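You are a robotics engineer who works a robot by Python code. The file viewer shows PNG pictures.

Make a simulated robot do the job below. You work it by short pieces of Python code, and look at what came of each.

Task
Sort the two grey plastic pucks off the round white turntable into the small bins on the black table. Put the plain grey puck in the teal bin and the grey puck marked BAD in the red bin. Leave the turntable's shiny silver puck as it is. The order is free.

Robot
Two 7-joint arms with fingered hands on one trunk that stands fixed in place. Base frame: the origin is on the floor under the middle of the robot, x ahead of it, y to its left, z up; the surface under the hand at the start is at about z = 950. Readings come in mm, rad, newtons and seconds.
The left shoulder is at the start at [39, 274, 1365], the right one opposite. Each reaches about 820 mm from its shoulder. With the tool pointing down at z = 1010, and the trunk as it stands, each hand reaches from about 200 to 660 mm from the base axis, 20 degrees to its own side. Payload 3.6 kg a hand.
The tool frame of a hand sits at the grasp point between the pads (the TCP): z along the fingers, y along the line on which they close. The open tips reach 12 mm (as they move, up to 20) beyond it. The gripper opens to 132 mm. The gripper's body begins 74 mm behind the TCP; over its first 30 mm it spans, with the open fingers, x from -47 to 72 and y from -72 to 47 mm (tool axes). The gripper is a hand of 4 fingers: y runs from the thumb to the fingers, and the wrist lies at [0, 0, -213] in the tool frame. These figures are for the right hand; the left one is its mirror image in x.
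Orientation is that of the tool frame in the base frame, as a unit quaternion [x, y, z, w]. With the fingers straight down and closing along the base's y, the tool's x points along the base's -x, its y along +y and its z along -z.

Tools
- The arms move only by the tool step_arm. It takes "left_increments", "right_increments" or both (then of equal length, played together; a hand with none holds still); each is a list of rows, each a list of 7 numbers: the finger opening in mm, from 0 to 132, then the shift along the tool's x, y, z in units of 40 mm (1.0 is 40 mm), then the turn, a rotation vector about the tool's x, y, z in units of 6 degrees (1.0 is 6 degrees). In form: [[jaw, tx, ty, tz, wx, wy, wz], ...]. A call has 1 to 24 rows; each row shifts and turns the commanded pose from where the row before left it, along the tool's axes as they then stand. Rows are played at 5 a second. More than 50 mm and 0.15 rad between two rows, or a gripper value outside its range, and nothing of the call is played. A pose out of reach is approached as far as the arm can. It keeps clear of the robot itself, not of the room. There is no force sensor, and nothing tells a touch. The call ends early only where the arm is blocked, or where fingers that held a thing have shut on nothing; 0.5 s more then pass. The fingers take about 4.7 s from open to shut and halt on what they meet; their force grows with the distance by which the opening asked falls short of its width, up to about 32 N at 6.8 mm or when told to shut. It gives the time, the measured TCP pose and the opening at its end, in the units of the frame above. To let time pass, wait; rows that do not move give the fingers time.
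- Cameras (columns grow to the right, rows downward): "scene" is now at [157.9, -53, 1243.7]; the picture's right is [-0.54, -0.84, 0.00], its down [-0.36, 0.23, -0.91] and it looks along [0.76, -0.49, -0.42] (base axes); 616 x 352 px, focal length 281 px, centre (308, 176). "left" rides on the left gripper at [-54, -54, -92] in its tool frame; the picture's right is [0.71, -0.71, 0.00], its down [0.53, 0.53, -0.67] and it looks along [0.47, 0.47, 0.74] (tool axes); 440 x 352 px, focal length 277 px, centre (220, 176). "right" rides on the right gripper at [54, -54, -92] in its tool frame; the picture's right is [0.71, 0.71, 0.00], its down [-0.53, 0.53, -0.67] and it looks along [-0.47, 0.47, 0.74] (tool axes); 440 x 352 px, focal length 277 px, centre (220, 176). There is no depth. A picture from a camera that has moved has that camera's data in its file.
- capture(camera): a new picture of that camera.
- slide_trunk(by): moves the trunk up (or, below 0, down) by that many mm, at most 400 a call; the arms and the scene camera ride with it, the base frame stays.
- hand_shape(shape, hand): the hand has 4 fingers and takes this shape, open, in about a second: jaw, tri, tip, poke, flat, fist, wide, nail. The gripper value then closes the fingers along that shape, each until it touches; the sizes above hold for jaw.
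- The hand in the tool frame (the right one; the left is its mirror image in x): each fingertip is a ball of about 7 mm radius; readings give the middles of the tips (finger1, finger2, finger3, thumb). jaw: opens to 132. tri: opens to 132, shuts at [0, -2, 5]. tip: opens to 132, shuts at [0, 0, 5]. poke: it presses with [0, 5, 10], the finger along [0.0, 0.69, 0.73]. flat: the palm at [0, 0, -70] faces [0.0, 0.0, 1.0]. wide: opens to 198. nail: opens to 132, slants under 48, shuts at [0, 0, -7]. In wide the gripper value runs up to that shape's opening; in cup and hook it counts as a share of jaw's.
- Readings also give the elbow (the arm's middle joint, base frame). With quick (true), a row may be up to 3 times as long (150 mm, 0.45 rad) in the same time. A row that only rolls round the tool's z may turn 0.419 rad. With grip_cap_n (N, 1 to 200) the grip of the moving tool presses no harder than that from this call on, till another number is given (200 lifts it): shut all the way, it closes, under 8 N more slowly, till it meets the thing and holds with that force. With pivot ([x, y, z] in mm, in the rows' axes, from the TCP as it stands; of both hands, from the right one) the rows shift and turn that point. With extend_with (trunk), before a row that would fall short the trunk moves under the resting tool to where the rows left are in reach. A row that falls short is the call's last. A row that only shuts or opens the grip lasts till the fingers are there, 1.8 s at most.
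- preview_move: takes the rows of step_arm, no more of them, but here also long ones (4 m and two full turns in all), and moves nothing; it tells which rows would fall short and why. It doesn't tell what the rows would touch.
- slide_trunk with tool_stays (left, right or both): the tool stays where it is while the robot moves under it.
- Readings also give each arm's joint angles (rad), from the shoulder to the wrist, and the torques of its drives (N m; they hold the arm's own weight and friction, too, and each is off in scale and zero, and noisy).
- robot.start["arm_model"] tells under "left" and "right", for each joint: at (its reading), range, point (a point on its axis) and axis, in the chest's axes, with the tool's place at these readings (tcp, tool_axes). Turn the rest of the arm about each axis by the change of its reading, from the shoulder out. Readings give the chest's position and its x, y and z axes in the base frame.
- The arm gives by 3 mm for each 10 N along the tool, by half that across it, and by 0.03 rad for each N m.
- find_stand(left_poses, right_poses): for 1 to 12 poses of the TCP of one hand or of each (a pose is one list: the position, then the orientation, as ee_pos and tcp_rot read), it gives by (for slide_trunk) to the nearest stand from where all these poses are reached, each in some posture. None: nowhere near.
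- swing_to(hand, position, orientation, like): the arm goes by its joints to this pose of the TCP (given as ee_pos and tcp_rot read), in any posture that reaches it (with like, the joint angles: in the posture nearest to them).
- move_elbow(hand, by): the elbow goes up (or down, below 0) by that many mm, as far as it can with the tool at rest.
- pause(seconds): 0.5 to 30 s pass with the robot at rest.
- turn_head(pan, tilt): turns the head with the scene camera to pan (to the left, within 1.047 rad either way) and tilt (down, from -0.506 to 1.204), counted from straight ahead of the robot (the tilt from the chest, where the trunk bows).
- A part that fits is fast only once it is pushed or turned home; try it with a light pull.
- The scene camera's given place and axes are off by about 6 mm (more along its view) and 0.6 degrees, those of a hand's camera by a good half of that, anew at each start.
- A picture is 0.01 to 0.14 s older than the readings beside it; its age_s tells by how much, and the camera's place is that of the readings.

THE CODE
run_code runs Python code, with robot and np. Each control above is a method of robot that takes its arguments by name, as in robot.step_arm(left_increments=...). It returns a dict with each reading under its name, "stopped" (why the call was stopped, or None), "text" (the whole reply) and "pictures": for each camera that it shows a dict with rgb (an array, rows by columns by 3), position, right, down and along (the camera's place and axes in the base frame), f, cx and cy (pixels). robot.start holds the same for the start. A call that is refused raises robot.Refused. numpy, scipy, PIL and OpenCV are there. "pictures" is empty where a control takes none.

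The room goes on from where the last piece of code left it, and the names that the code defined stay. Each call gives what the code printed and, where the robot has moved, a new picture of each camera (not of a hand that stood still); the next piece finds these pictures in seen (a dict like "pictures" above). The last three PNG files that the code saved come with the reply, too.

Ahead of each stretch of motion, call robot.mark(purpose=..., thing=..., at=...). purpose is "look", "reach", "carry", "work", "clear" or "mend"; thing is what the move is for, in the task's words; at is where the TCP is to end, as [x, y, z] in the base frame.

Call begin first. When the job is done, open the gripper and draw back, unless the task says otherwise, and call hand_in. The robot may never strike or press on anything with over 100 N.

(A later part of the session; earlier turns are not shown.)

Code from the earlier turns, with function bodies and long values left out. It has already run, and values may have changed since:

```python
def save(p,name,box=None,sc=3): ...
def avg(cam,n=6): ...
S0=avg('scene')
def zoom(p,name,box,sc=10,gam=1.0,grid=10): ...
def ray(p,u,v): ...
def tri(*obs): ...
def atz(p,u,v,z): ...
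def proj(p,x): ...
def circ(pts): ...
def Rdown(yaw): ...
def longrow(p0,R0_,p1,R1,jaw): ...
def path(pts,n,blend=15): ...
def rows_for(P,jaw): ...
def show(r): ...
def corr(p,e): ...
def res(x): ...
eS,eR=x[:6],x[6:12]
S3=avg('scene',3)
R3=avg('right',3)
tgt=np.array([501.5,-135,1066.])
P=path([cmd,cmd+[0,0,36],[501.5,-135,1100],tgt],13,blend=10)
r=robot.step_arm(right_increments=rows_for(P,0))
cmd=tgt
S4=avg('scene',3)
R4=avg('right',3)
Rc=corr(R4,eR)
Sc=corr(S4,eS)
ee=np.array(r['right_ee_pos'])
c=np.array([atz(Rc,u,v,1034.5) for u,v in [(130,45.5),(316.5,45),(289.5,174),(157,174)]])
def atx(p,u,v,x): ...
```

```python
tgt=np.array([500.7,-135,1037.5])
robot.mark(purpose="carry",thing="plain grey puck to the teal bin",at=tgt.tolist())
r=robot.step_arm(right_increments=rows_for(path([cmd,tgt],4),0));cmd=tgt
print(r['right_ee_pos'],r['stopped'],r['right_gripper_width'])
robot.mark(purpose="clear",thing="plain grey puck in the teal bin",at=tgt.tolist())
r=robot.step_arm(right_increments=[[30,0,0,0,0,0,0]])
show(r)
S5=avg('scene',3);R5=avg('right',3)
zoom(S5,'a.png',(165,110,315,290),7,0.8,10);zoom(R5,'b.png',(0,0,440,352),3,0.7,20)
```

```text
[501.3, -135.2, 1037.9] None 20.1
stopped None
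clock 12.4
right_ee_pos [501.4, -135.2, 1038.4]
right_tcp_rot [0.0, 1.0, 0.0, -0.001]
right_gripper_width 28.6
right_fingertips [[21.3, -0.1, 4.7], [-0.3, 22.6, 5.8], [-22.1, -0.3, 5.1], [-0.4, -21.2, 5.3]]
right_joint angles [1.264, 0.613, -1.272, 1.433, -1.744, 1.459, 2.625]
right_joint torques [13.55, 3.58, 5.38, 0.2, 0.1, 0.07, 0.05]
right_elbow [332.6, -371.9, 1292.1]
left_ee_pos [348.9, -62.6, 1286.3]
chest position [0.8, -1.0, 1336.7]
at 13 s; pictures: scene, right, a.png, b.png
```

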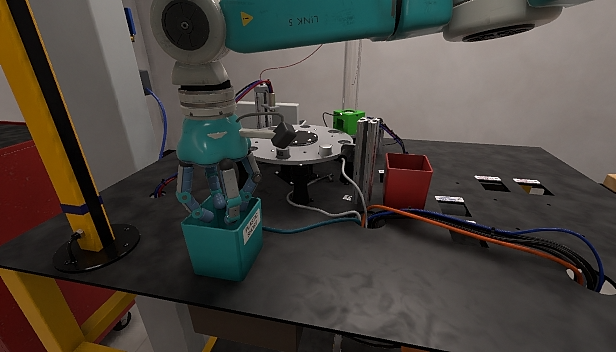

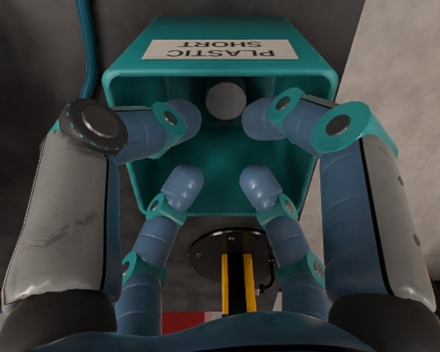

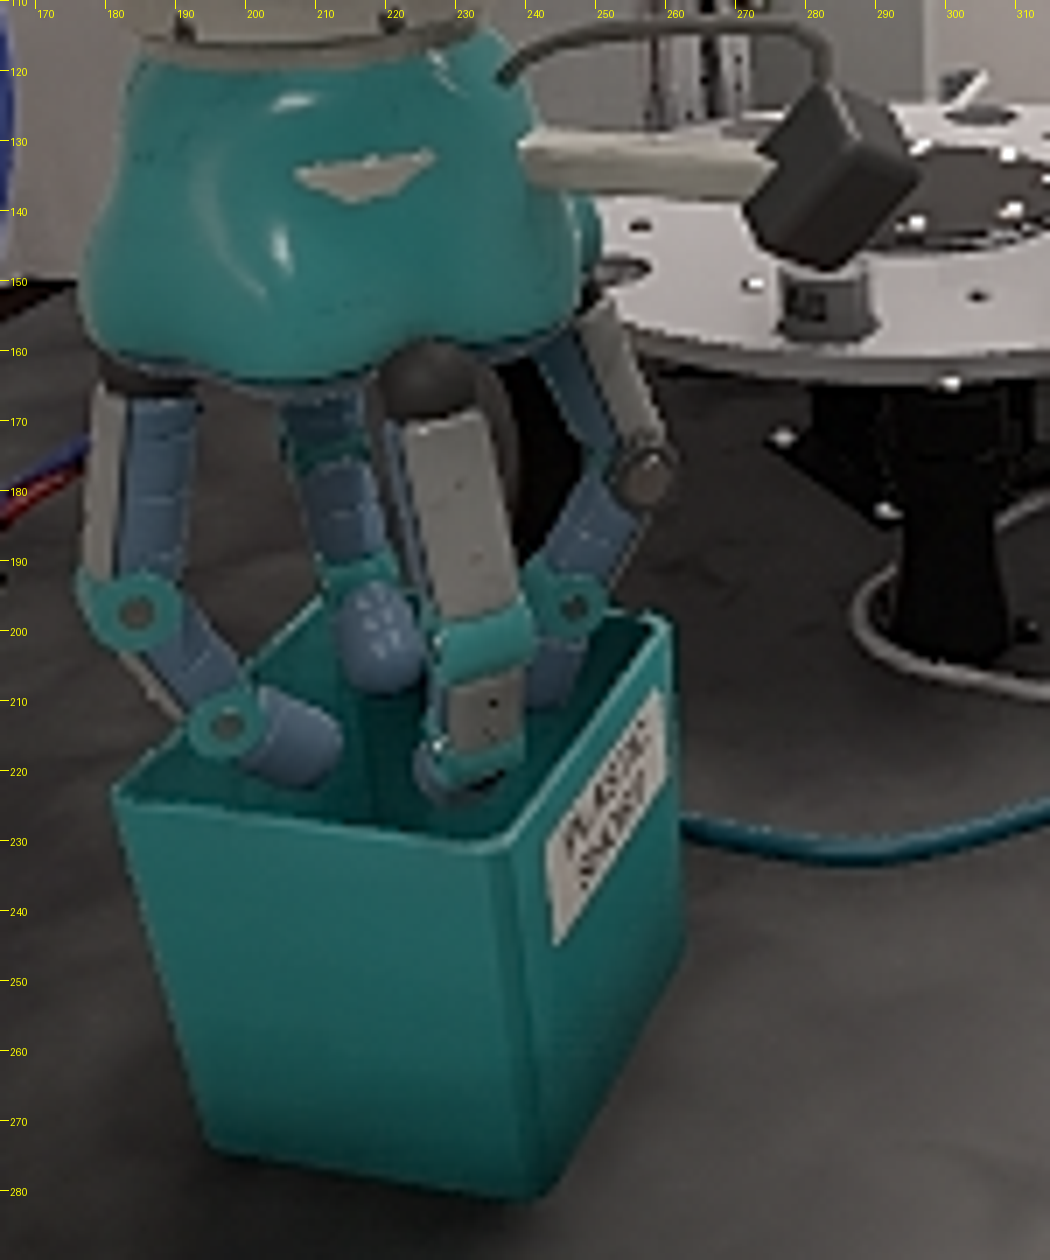

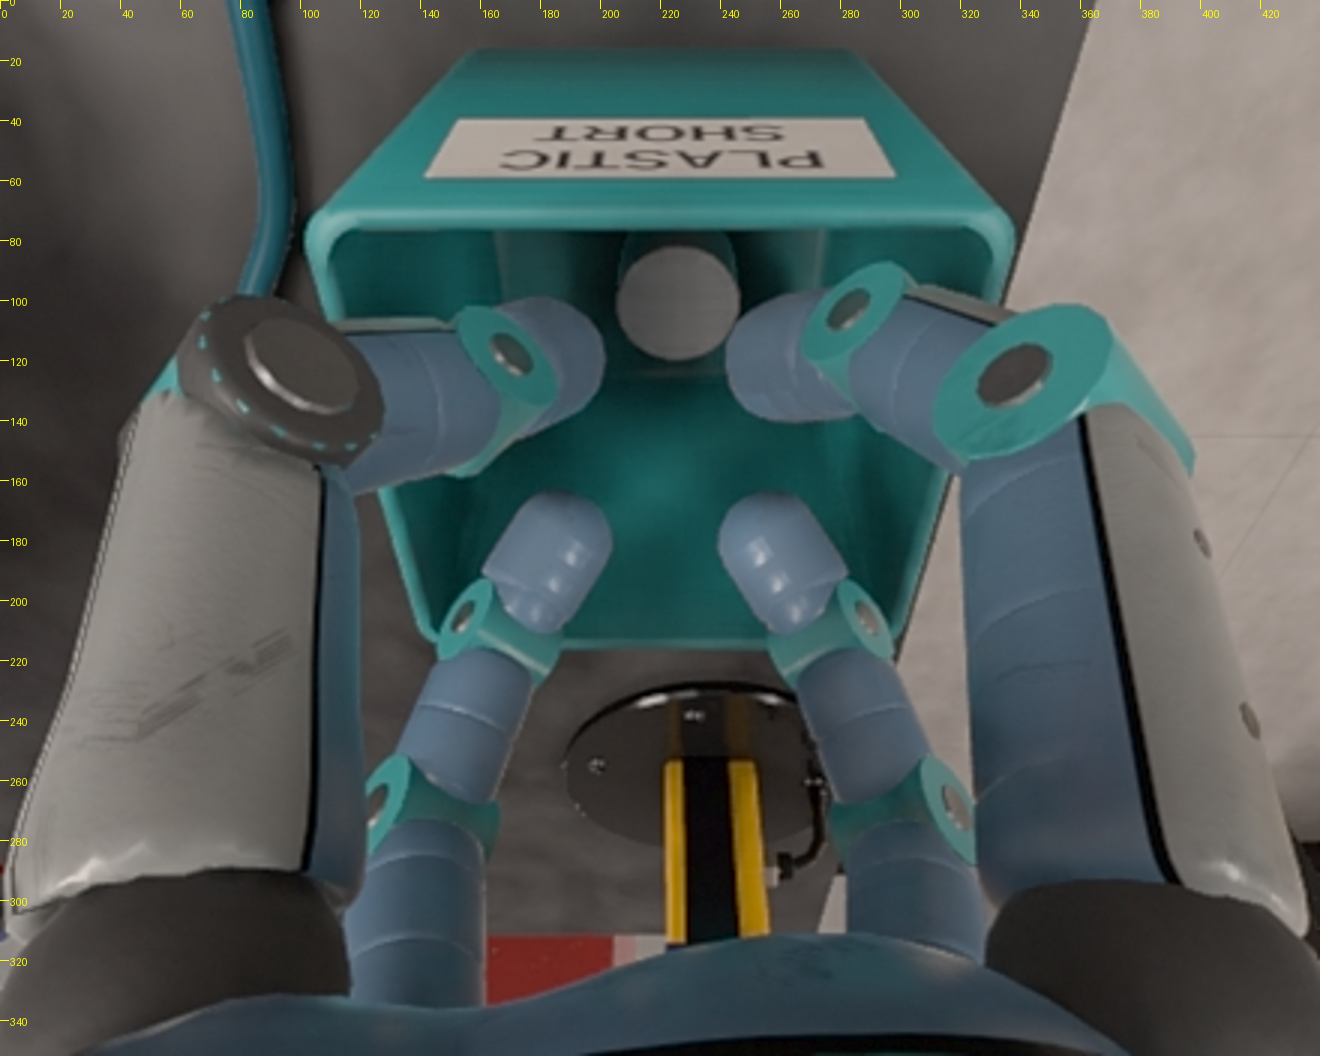

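```python
tgt=np.array([617.2,-289.4,1058.3])
robot.mark(purpose="reach",thing="grey puck marked BAD",at=tgt.tolist())
P=path([cmd,[cmd[0],cmd[1],1088],[tgt[0],tgt[1],1104],tgt],16,blend=10)
print(P.round())
jaw=np.r_[30,30,30,30,34,38,44,[44]*9]
r=robot.step_arm(right_increments=rows_for(P,jaw));cmd=tgt
show(r)
S6=avg('scene',3);R6=avg('right',3)
zoom(S6,'a.png',(240,90,340,175),12,0.8,5);zoom(R6,'b.png',(120,60,330,230),6,0.9,10)
```

```text
[[ 501. -135. 1038.]
 [ 501. -135. 1042.]
 [ 501. -135. 1052.]
 [ 501. -135. 1065.]
 [ 502. -137. 1082.]
 [ 513. -151. 1090.]
 [ 527. -170. 1092.]
 [ 542. -189. 1094.]
 [ 557. -210. 1096.]
 [ 573. -230. 1098.]
 [ 587. -250. 1100.]
 [ 601. -268. 1102.]
 [ 613. -284. 1101.]
 [ 617. -289. 1086.]
 [ 617. -289. 1072.]
 [ 617. -289. 1063.]
 [ 617. -289. 1058.]]
stopped None
clock 16.2
right_ee_pos [616.8, -289.9, 1058.5]
right_tcp_rot [0.0, 1.0, 0.0, -0.001]
right_gripper_width 42.3
right_fingertips [[27.2, 0.5, 5.3], [0.7, 28.2, 6.4], [-28.0, -0.5, 6.3], [0.3, -28.8, 4.9]]
right_joint angles [1.319, 0.607, -1.225, 0.721, -1.648, 1.456, 1.927]
right_joint torques [14.92, 4.2, 3.21, -0.48, 0.03, 0.0, 0.05]
right_elbow [339.5, -363.4, 1310.1]
left_ee_pos [348.9, -62.7, 1286.4]
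chest position [0.9, -1.1, 1336.7]
at 16 s; pictures: scene, right, a.png, b.png
```

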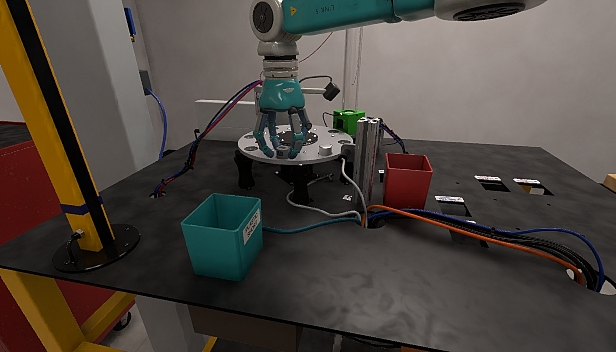

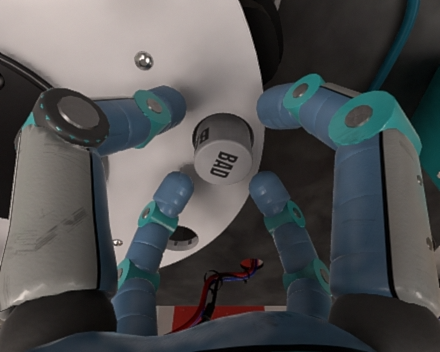

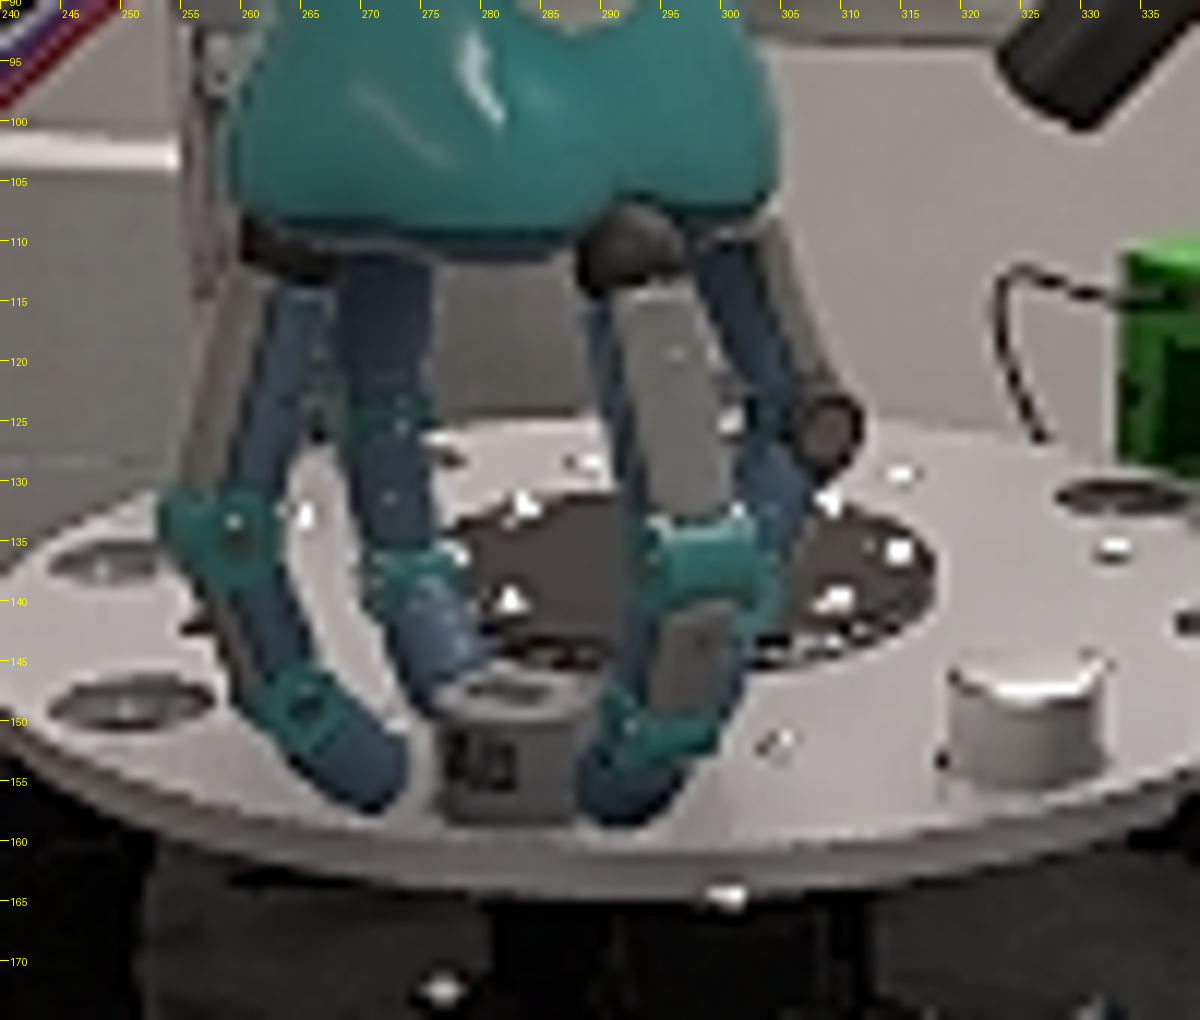

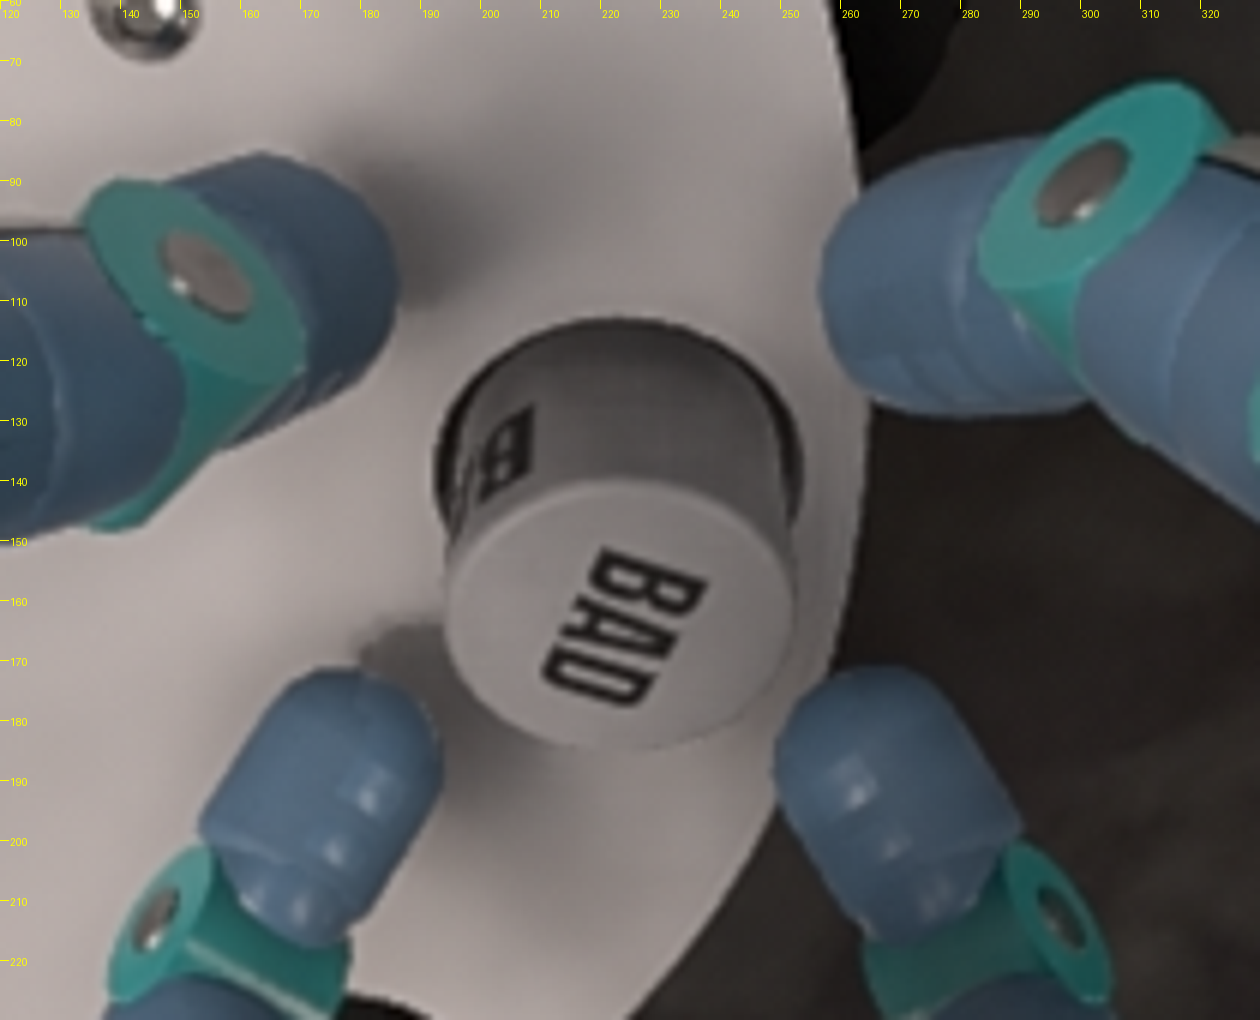

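```python
r=robot.step_arm(right_increments=[[0,0,0,0,0,0,0]],grip_cap_n=10)
show(r)
Sc=corr(S0,eS)
c=np.array([atz(Sc,u,v,1035) for u,v in [(386,153),(425.3,155),(433,171.3),(387.7,168.8)]]);print('red',c,c.mean(0),[np.linalg.norm(c[i]-c[i-1]).round(1) for i in range(4)])
print('post base',atz(Sc,353,204,949),atz(Sc,369,207,949))
for z in (1110,1118,1125): print('post top',[atz(Sc,u,v,z).tolist() for u,v in [(357,121.5),(376,123),(380,119),(362,117.5)]])
```

```text
stopped None
clock 17.8
right_ee_pos [616.8, -289.8, 1058.4]
right_tcp_rot [0.0, 1.0, 0.0, -0.001]
right_gripper_width 19.7
right_fingertips [[16.4, -0.7, 5.2], [-0.3, 16.1, 5.0], [-16.6, -0.8, 5.1], [-0.5, -17.3, 5.4]]
right_joint angles [1.319, 0.607, -1.225, 0.721, -1.648, 1.456, 1.927]
right_joint torques [15.16, 4.25, 3.41, -0.27, 0.09, 0.13, 0.06]
right_elbow [339.5, -363.4, 1310.1]
left_ee_pos [348.9, -62.6, 1286.4]
chest position [0.9, -1.0, 1336.7]
red [[ 533.3 -478.5 1035. ]
 [ 482.1 -534.7 1035. ]
 [ 424.9 -478.5 1035. ]
 [ 475.8 -421.4 1035. ]] [ 479.025 -478.275 1035.   ] [np.float64(81.0), np.float64(76.0), np.float64(80.2), np.float64(76.5)]
post base [ 523.9 -389.4  949. ] [ 498.2 -407.8  949. ]
post top [[539.0, -398.9, 1110.0], [512.4, -419.4, 1110.0], [529.0, -446.3, 1110.0], [556.4, -426.9, 1110.0]]
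post top [[515.7, -377.4, 1118.0], [490.8, -396.6, 1118.0], [506.3, -421.8, 1118.0], [531.9, -403.6, 1118.0]]
post top [[495.3, -358.5, 1125.0], [471.8, -376.6, 1125.0], [486.5, -400.3, 1125.0], [510.6, -383.2, 1125.0]]
at 18 s; pictures: scene, right
```

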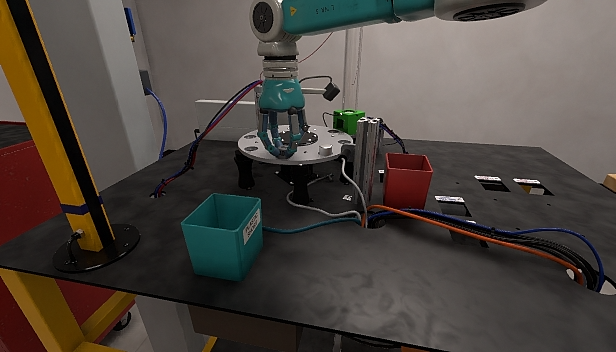

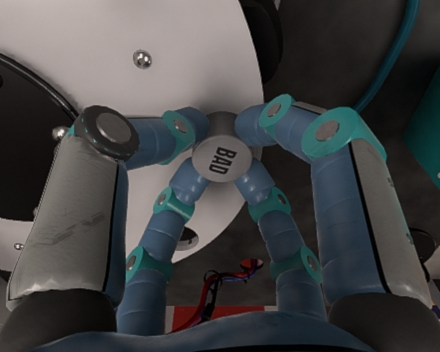

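```python
robot.mark(purpose="carry",thing="grey puck marked BAD to the red bin",at=[479,-479,1038])
tgt=np.array([479,-479,1138.])
P=path([cmd,cmd+[0,0,55],[585,-335,1166],[479,-479,1168],tgt],18,blend=11)
print(P.round())
r=robot.step_arm(right_increments=rows_for(P,0));cmd=tgt
show(r)
S7=avg('scene',3);R7=avg('right',3)
zoom(S7,'a.png',(260,40,480,220),6,0.8,10);zoom(R7,'b.png',(0,0,440,352),3,0.7,20)
```

```text
[[ 617. -289. 1058.]
 [ 617. -289. 1063.]
 [ 617. -289. 1072.]
 [ 617. -289. 1085.]
 [ 617. -290. 1102.]
 [ 612. -296. 1120.]
 [ 603. -309. 1136.]
 [ 593. -324. 1153.]
 [ 579. -343. 1165.]
 [ 563. -365. 1166.]
 [ 547. -387. 1167.]
 [ 531. -408. 1167.]
 [ 517. -428. 1167.]
 [ 503. -446. 1168.]
 [ 491. -462. 1168.]
 [ 482. -475. 1164.]
 [ 479. -479. 1152.]
 [ 479. -479. 1143.]
 [ 479. -479. 1138.]]
stopped None
clock 21.8
right_ee_pos [480.1, -479.0, 1138.4]
right_tcp_rot [0.0, 1.0, 0.0, -0.001]
right_gripper_width 19.7
right_fingertips [[16.4, -0.7, 5.2], [-0.3, 16.1, 5.0], [-16.6, -0.8, 5.1], [-0.5, -17.3, 5.4]]
right_joint angles [1.129, 1.379, -1.112, 1.473, -1.497, 1.513, 1.911]
right_joint torques [9.86, 6.68, 5.52, -0.6, 0.08, 0.03, 0.09]
right_elbow [199.8, -546.5, 1365.8]
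left_ee_pos [348.9, -62.6, 1286.4]
chest position [0.8, -1.1, 1336.7]
at 22 s; pictures: scene, right, a.png, b.png
```

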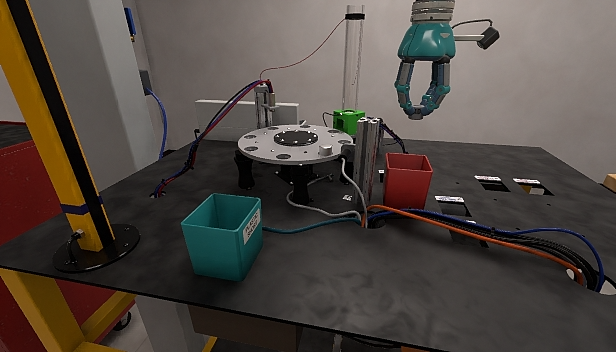

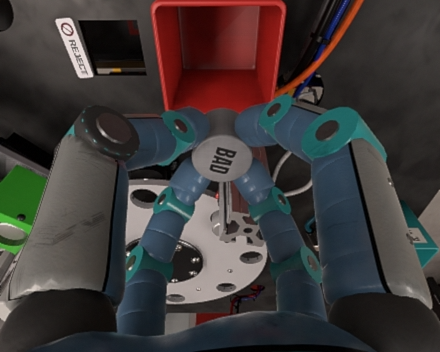

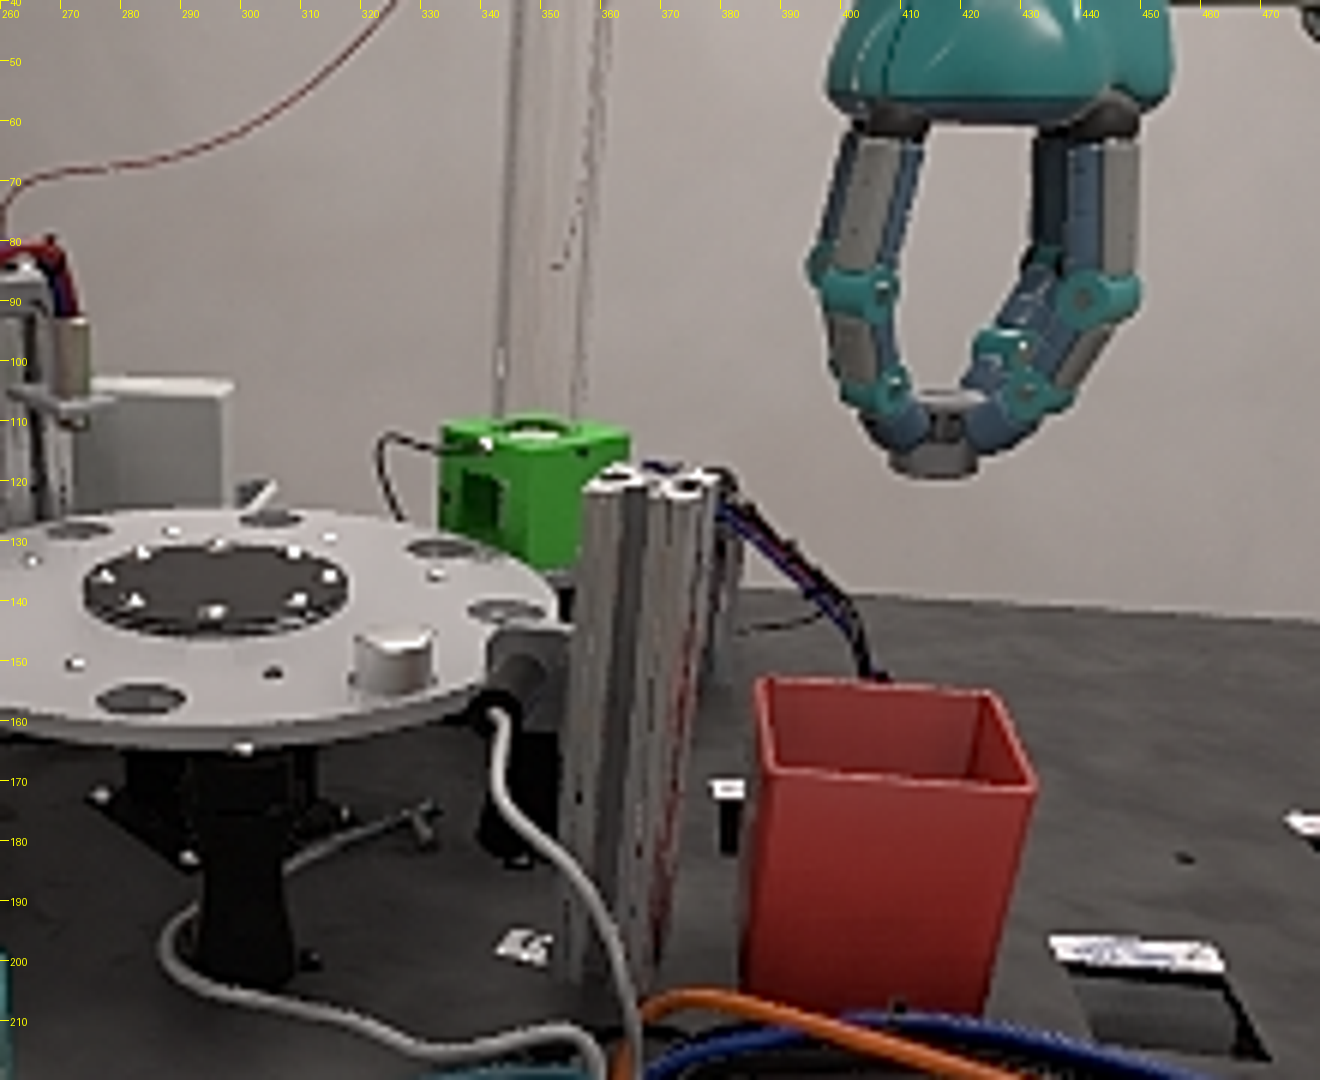

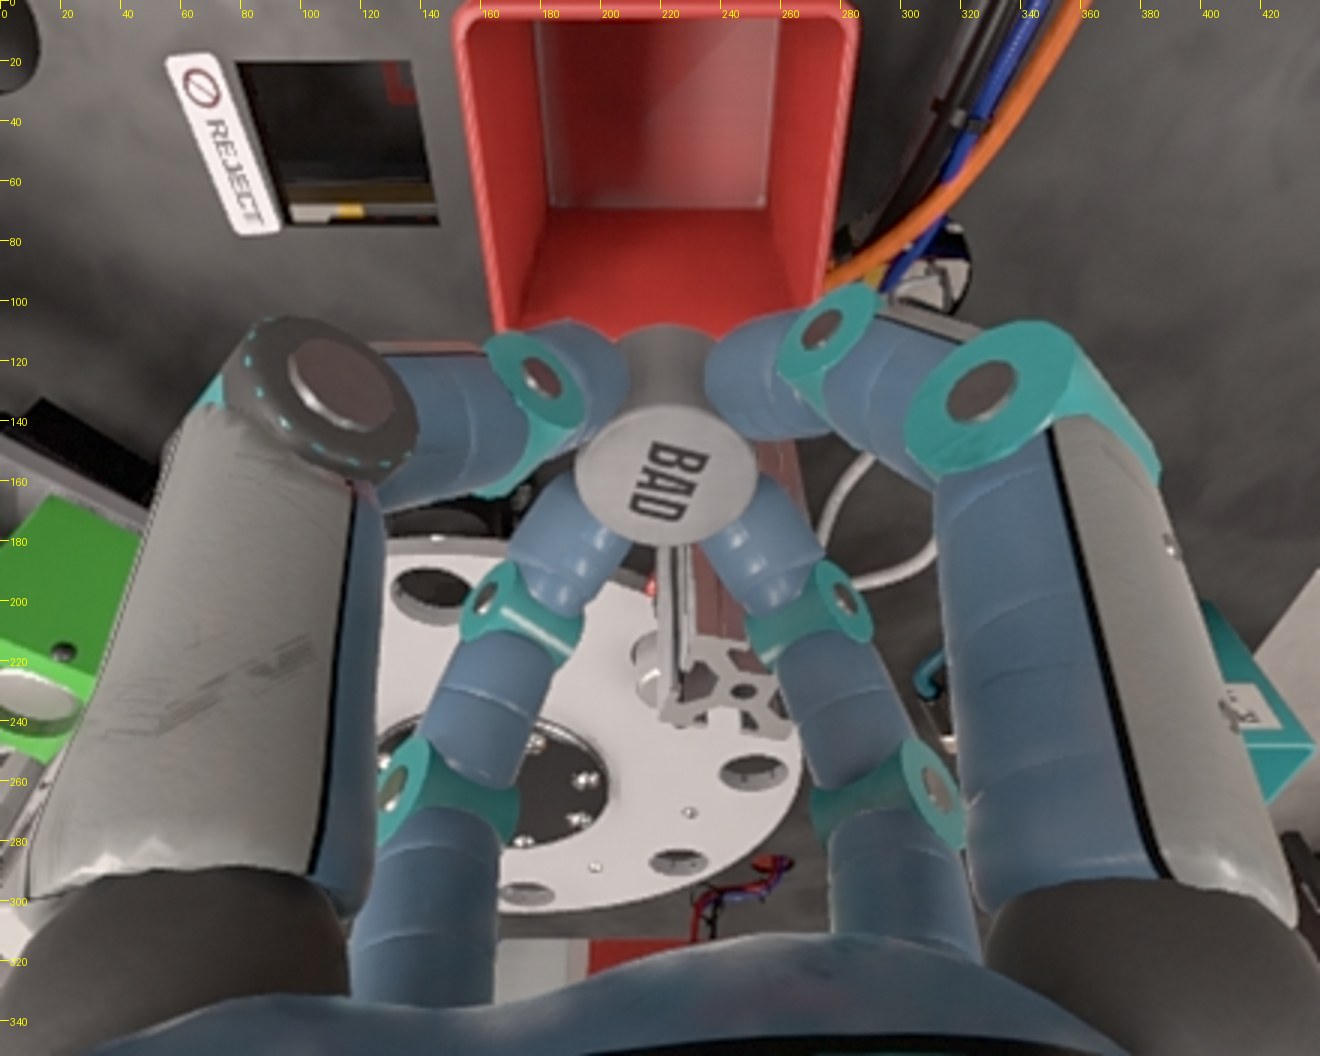

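```python
Rc=corr(R7,eR);Sc=corr(S7,eS);ee=np.array(r['right_ee_pos'])
print(R7['position']-ee, R4['position']-[501.6,-134.7,1067.9])
print(tri((Rc,149,0),(Sc,425.3,155)),tri((Rc,287.5,0.3),(Sc,433,171.3)))
for z in (1033,1035):
    c=np.array([atz(Rc,u,v,z) for u,v in [(149,0),(287.5,0.3),(274,98),(164.5,110)]]);print(c)
print('post',tri((Rc,248,230),(Sc,368.5,120)),[atz(Rc,u,v,1115) for u,v in [(229,211),(220,241),(266,246)]])
print('puck',proj(Sc,ee+[0,0,1]))
```

```text
[-54.5 -55.6  91.6] [-55.1 -54.9  90.9]
(array([ 484. , -538.3, 1033.2]), [0.5, 0.5]) (array([ 425.7, -480.4, 1033.9]), [0.4, 0.4])
[[ 483.6 -538.6 1033. ]
 [ 425.4 -480.4 1033. ]
 [ 469.2 -436.3 1033. ]
 [ 535.  -487.6 1033. ]]
[[ 483.1 -538.5 1035. ]
 [ 425.4 -480.9 1035. ]
 [ 468.8 -437.3 1035. ]
 [ 533.9 -488.1 1035. ]]
post (array([ 523.5, -412.2, 1113.1]), [0.8, 0.8]) [array([ 516.9, -437.2, 1115. ]), array([ 542.4, -419.3, 1115. ]), array([ 523.9, -392.9, 1115. ])]
puck [416.1978123 105.1027948]
at 22 s; pictures: none, as the robot has not moved
```

```python
tgt=np.array([480.7,-482.6,1038.])
robot.mark(purpose="carry",thing="grey puck marked BAD to the red bin",at=tgt.tolist())
r=robot.step_arm(right_increments=rows_for(path([cmd,tgt],8),0));cmd=tgt
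print(r['right_ee_pos'],r['stopped'],r['right_gripper_width'])
if r['stopped'] is None and np.linalg.norm(np.array(r['right_ee_pos'])-tgt)<4:
    robot.mark(purpose="clear",thing="grey puck marked BAD in the red bin",at=tgt.tolist())
    r=robot.step_arm(right_increments=[[30,0,0,0,0,0,0]])
show(r)
S8=avg('scene',3);R8=avg('right',3)
zoom(S8,'a.png',(300,60,500,230),6,0.8,10);zoom(R8,'b.png',(0,0,440,352),3,0.7,20)
```

```text
[481.6, -483.2, 1039.3] None 19.7
stopped None
clock 24.8
right_ee_pos [481.4, -483.3, 1039.6]
right_tcp_rot [0.0, 1.0, 0.0, -0.001]
right_gripper_width 28.3
right_fingertips [[21.5, 0.6, 4.2], [-0.1, 22.6, 6.0], [-21.3, 0.3, 6.4], [0.3, -20.9, 5.5]]
right_joint angles [0.983, 1.281, -1.161, 1.4, -1.58, 1.326, 1.888]
right_joint torques [10.49, 7.37, 5.21, -0.65, 0.1, 0.07, 0.06]
right_elbow [207.4, -544.1, 1324.5]
left_ee_pos [348.8, -62.6, 1286.4]
chest position [0.7, -1.1, 1336.7]
at 25 s; pictures: scene, right, a.png, b.png
```

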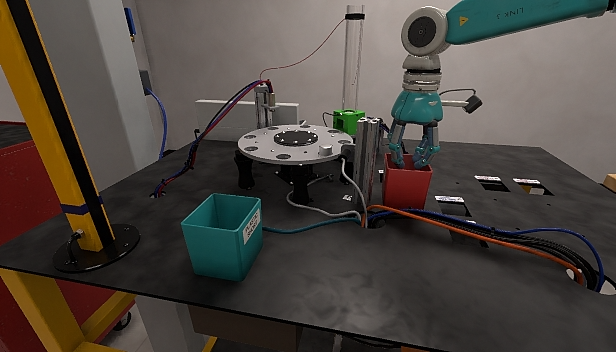

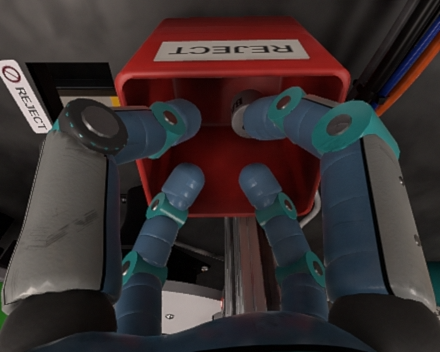

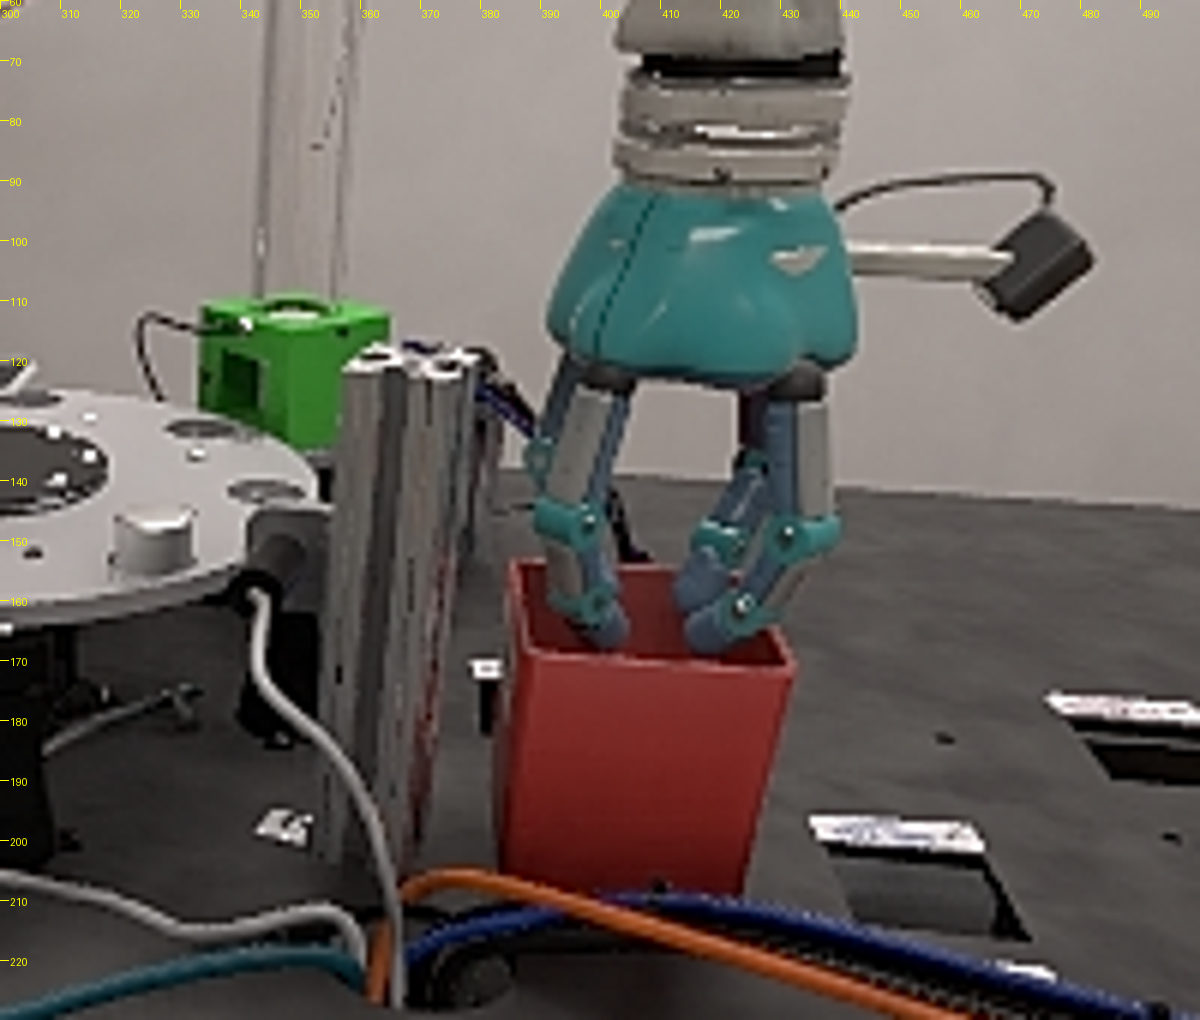

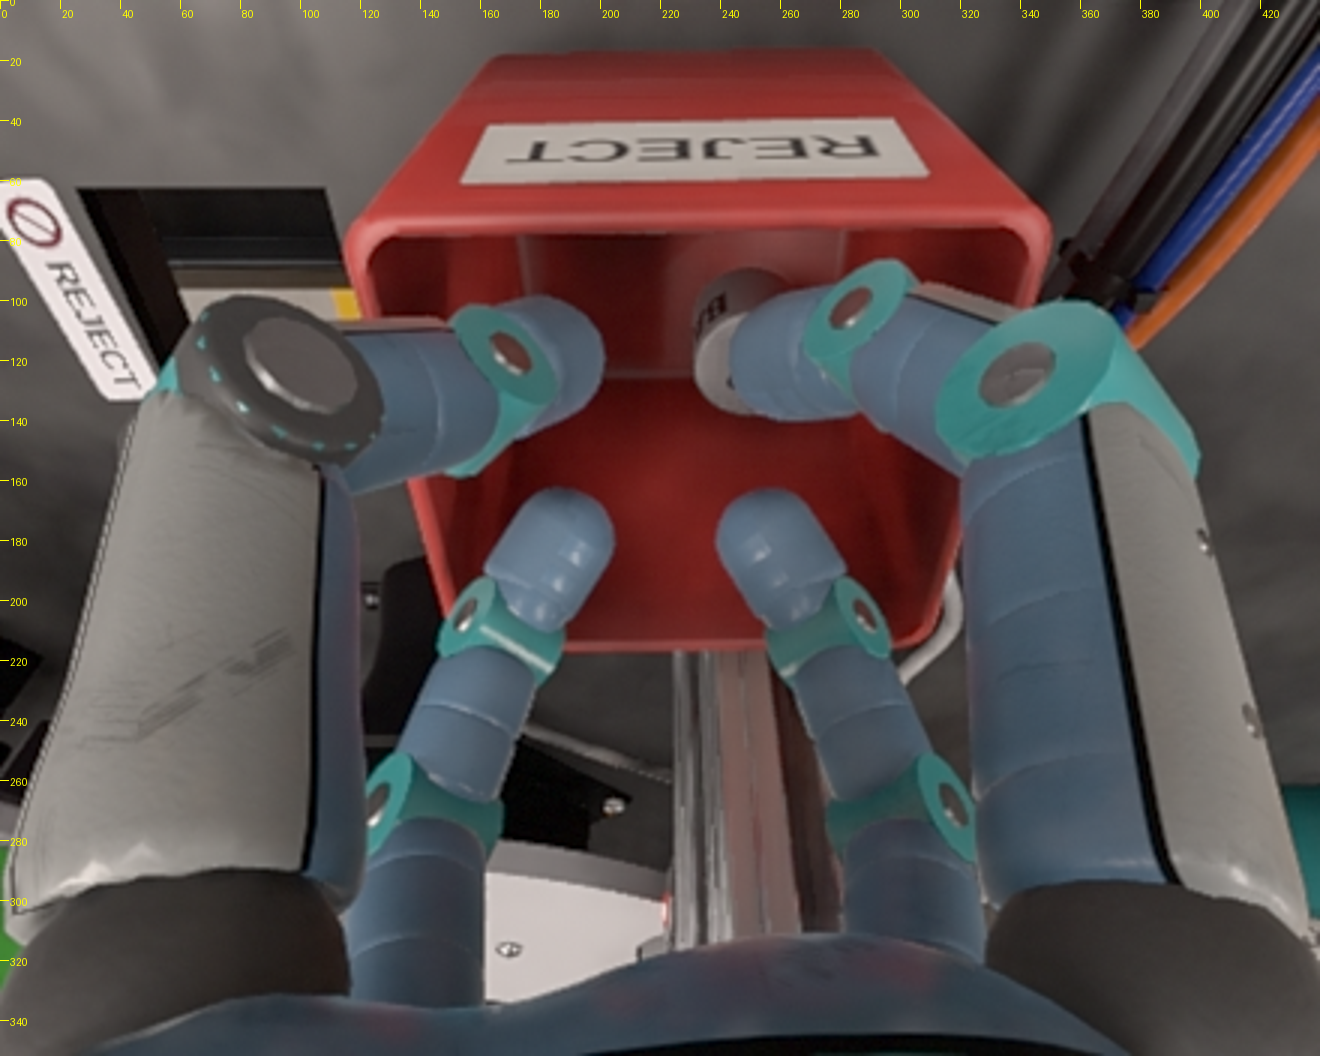

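```python
tgt=np.array([462,-483,1215.])
robot.mark(purpose="clear",thing="red bin",at=tgt.tolist())
P=path([cmd,cmd+[0,0,70],tgt],12,blend=12)
jaw=np.r_[30,30,30,30,np.linspace(36,80,8)]
r=robot.step_arm(right_increments=rows_for(P,jaw));cmd=tgt
show(r)
S9=avg('scene',4);R9=avg('right',3)
zoom(R9,'a.png',(0,0,440,352),3,0.7,20)
d=np.clip(np.abs(S9['rgb']-S0['rgb'])*4,0,255)
zoom({'rgb':d},'b.png',(160,90,460,300),4)
zoom(S9,'c.png',(340,100,450,230),9,0.7)
```

```text
stopped None
clock 27.6
right_ee_pos [460.8, -483.1, 1216.1]
right_tcp_rot [0.0, 1.0, 0.0, -0.001]
right_gripper_width 79.8
right_fingertips [[46.1, -0.1, 4.7], [0.5, 46.2, 4.9], [-46.0, -0.2, 6.2], [0.1, -46.9, 5.0]]
right_joint angles [1.218, 1.463, -1.035, 1.517, -1.435, 1.676, 1.916]
right_joint torques [9.08, 5.69, 5.53, -0.82, 0.12, 0.03, 0.09]
right_elbow [180.1, -555.5, 1396.1]
left_ee_pos [348.8, -62.6, 1286.4]
chest position [0.7, -1.1, 1336.7]
at 28 s; pictures: scene, right, a.png, b.png, c.png
```

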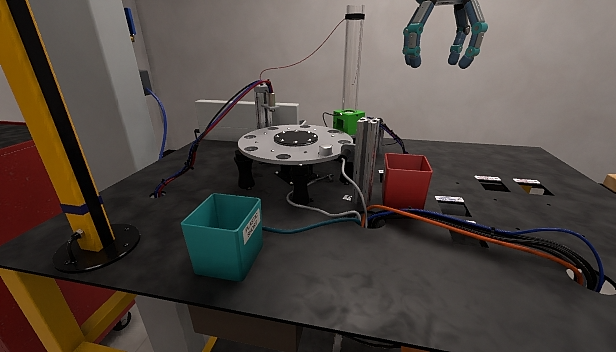

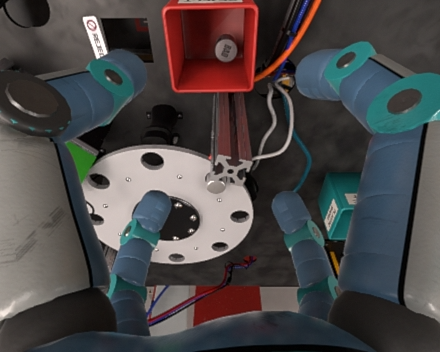

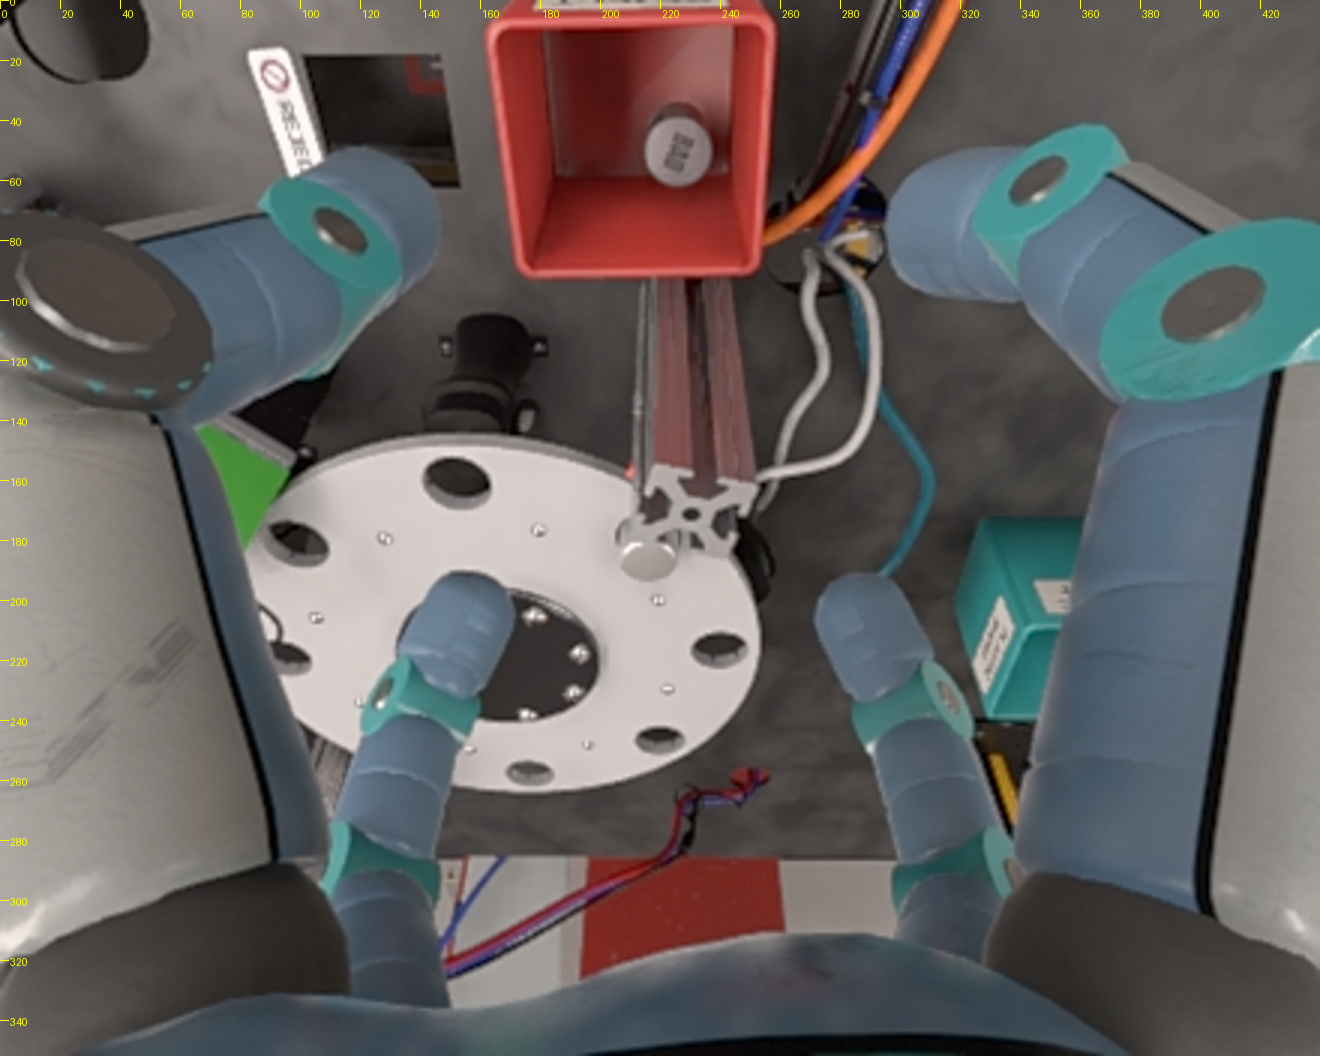

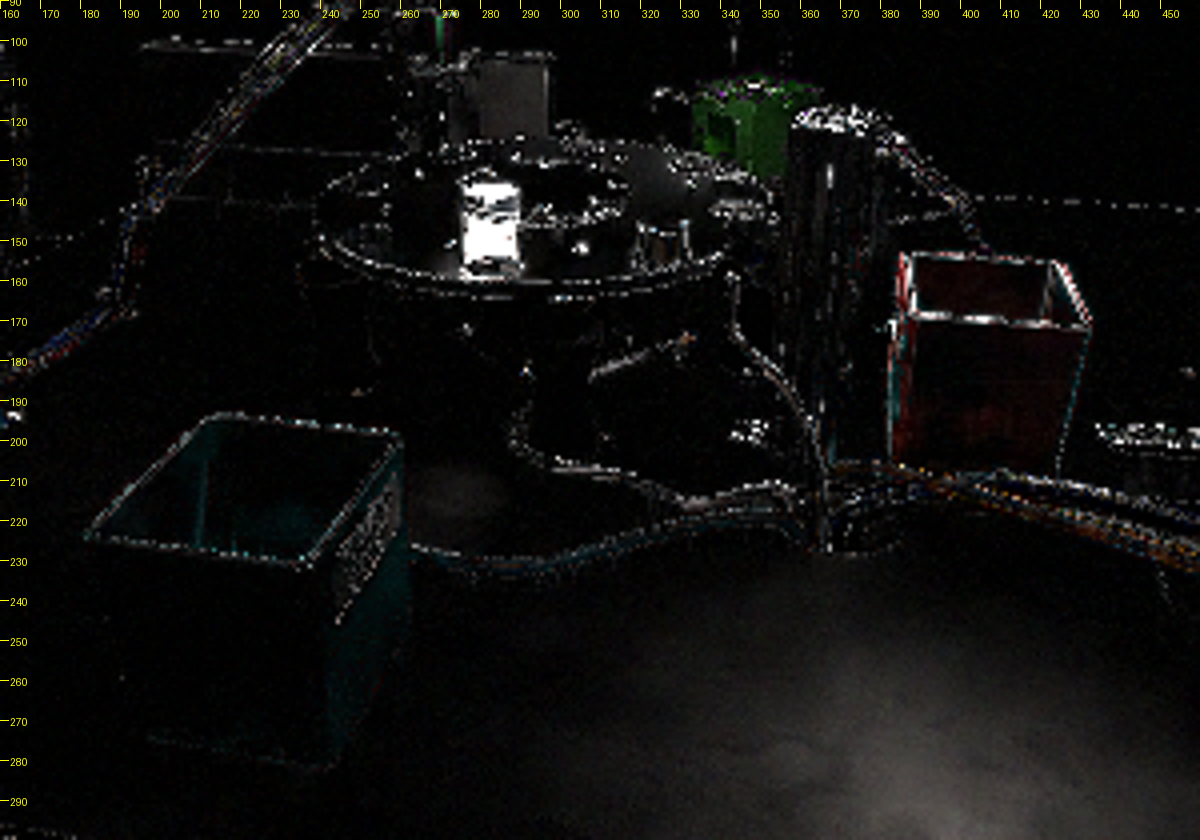

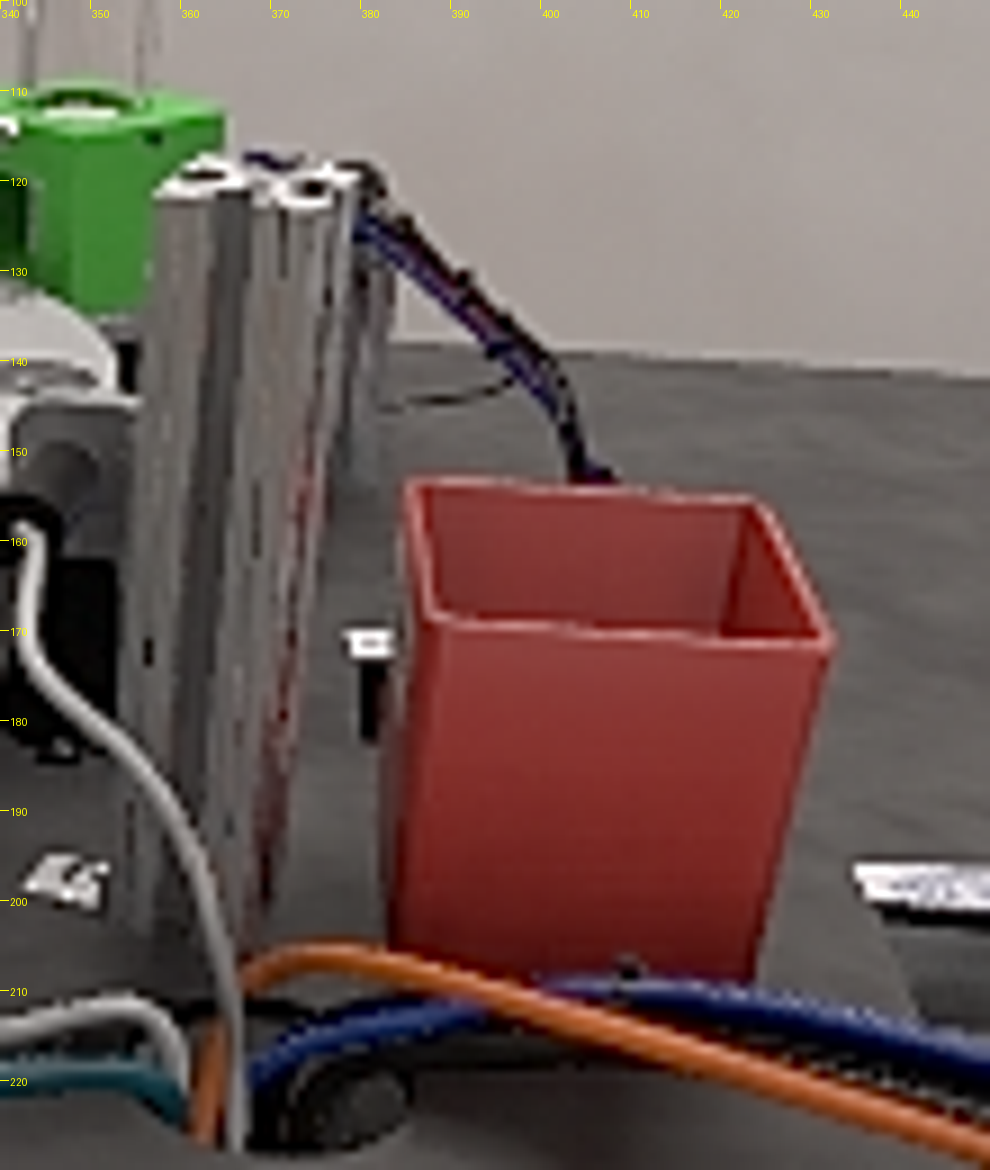

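Request:
hand_in()

```text
Handed in.
```

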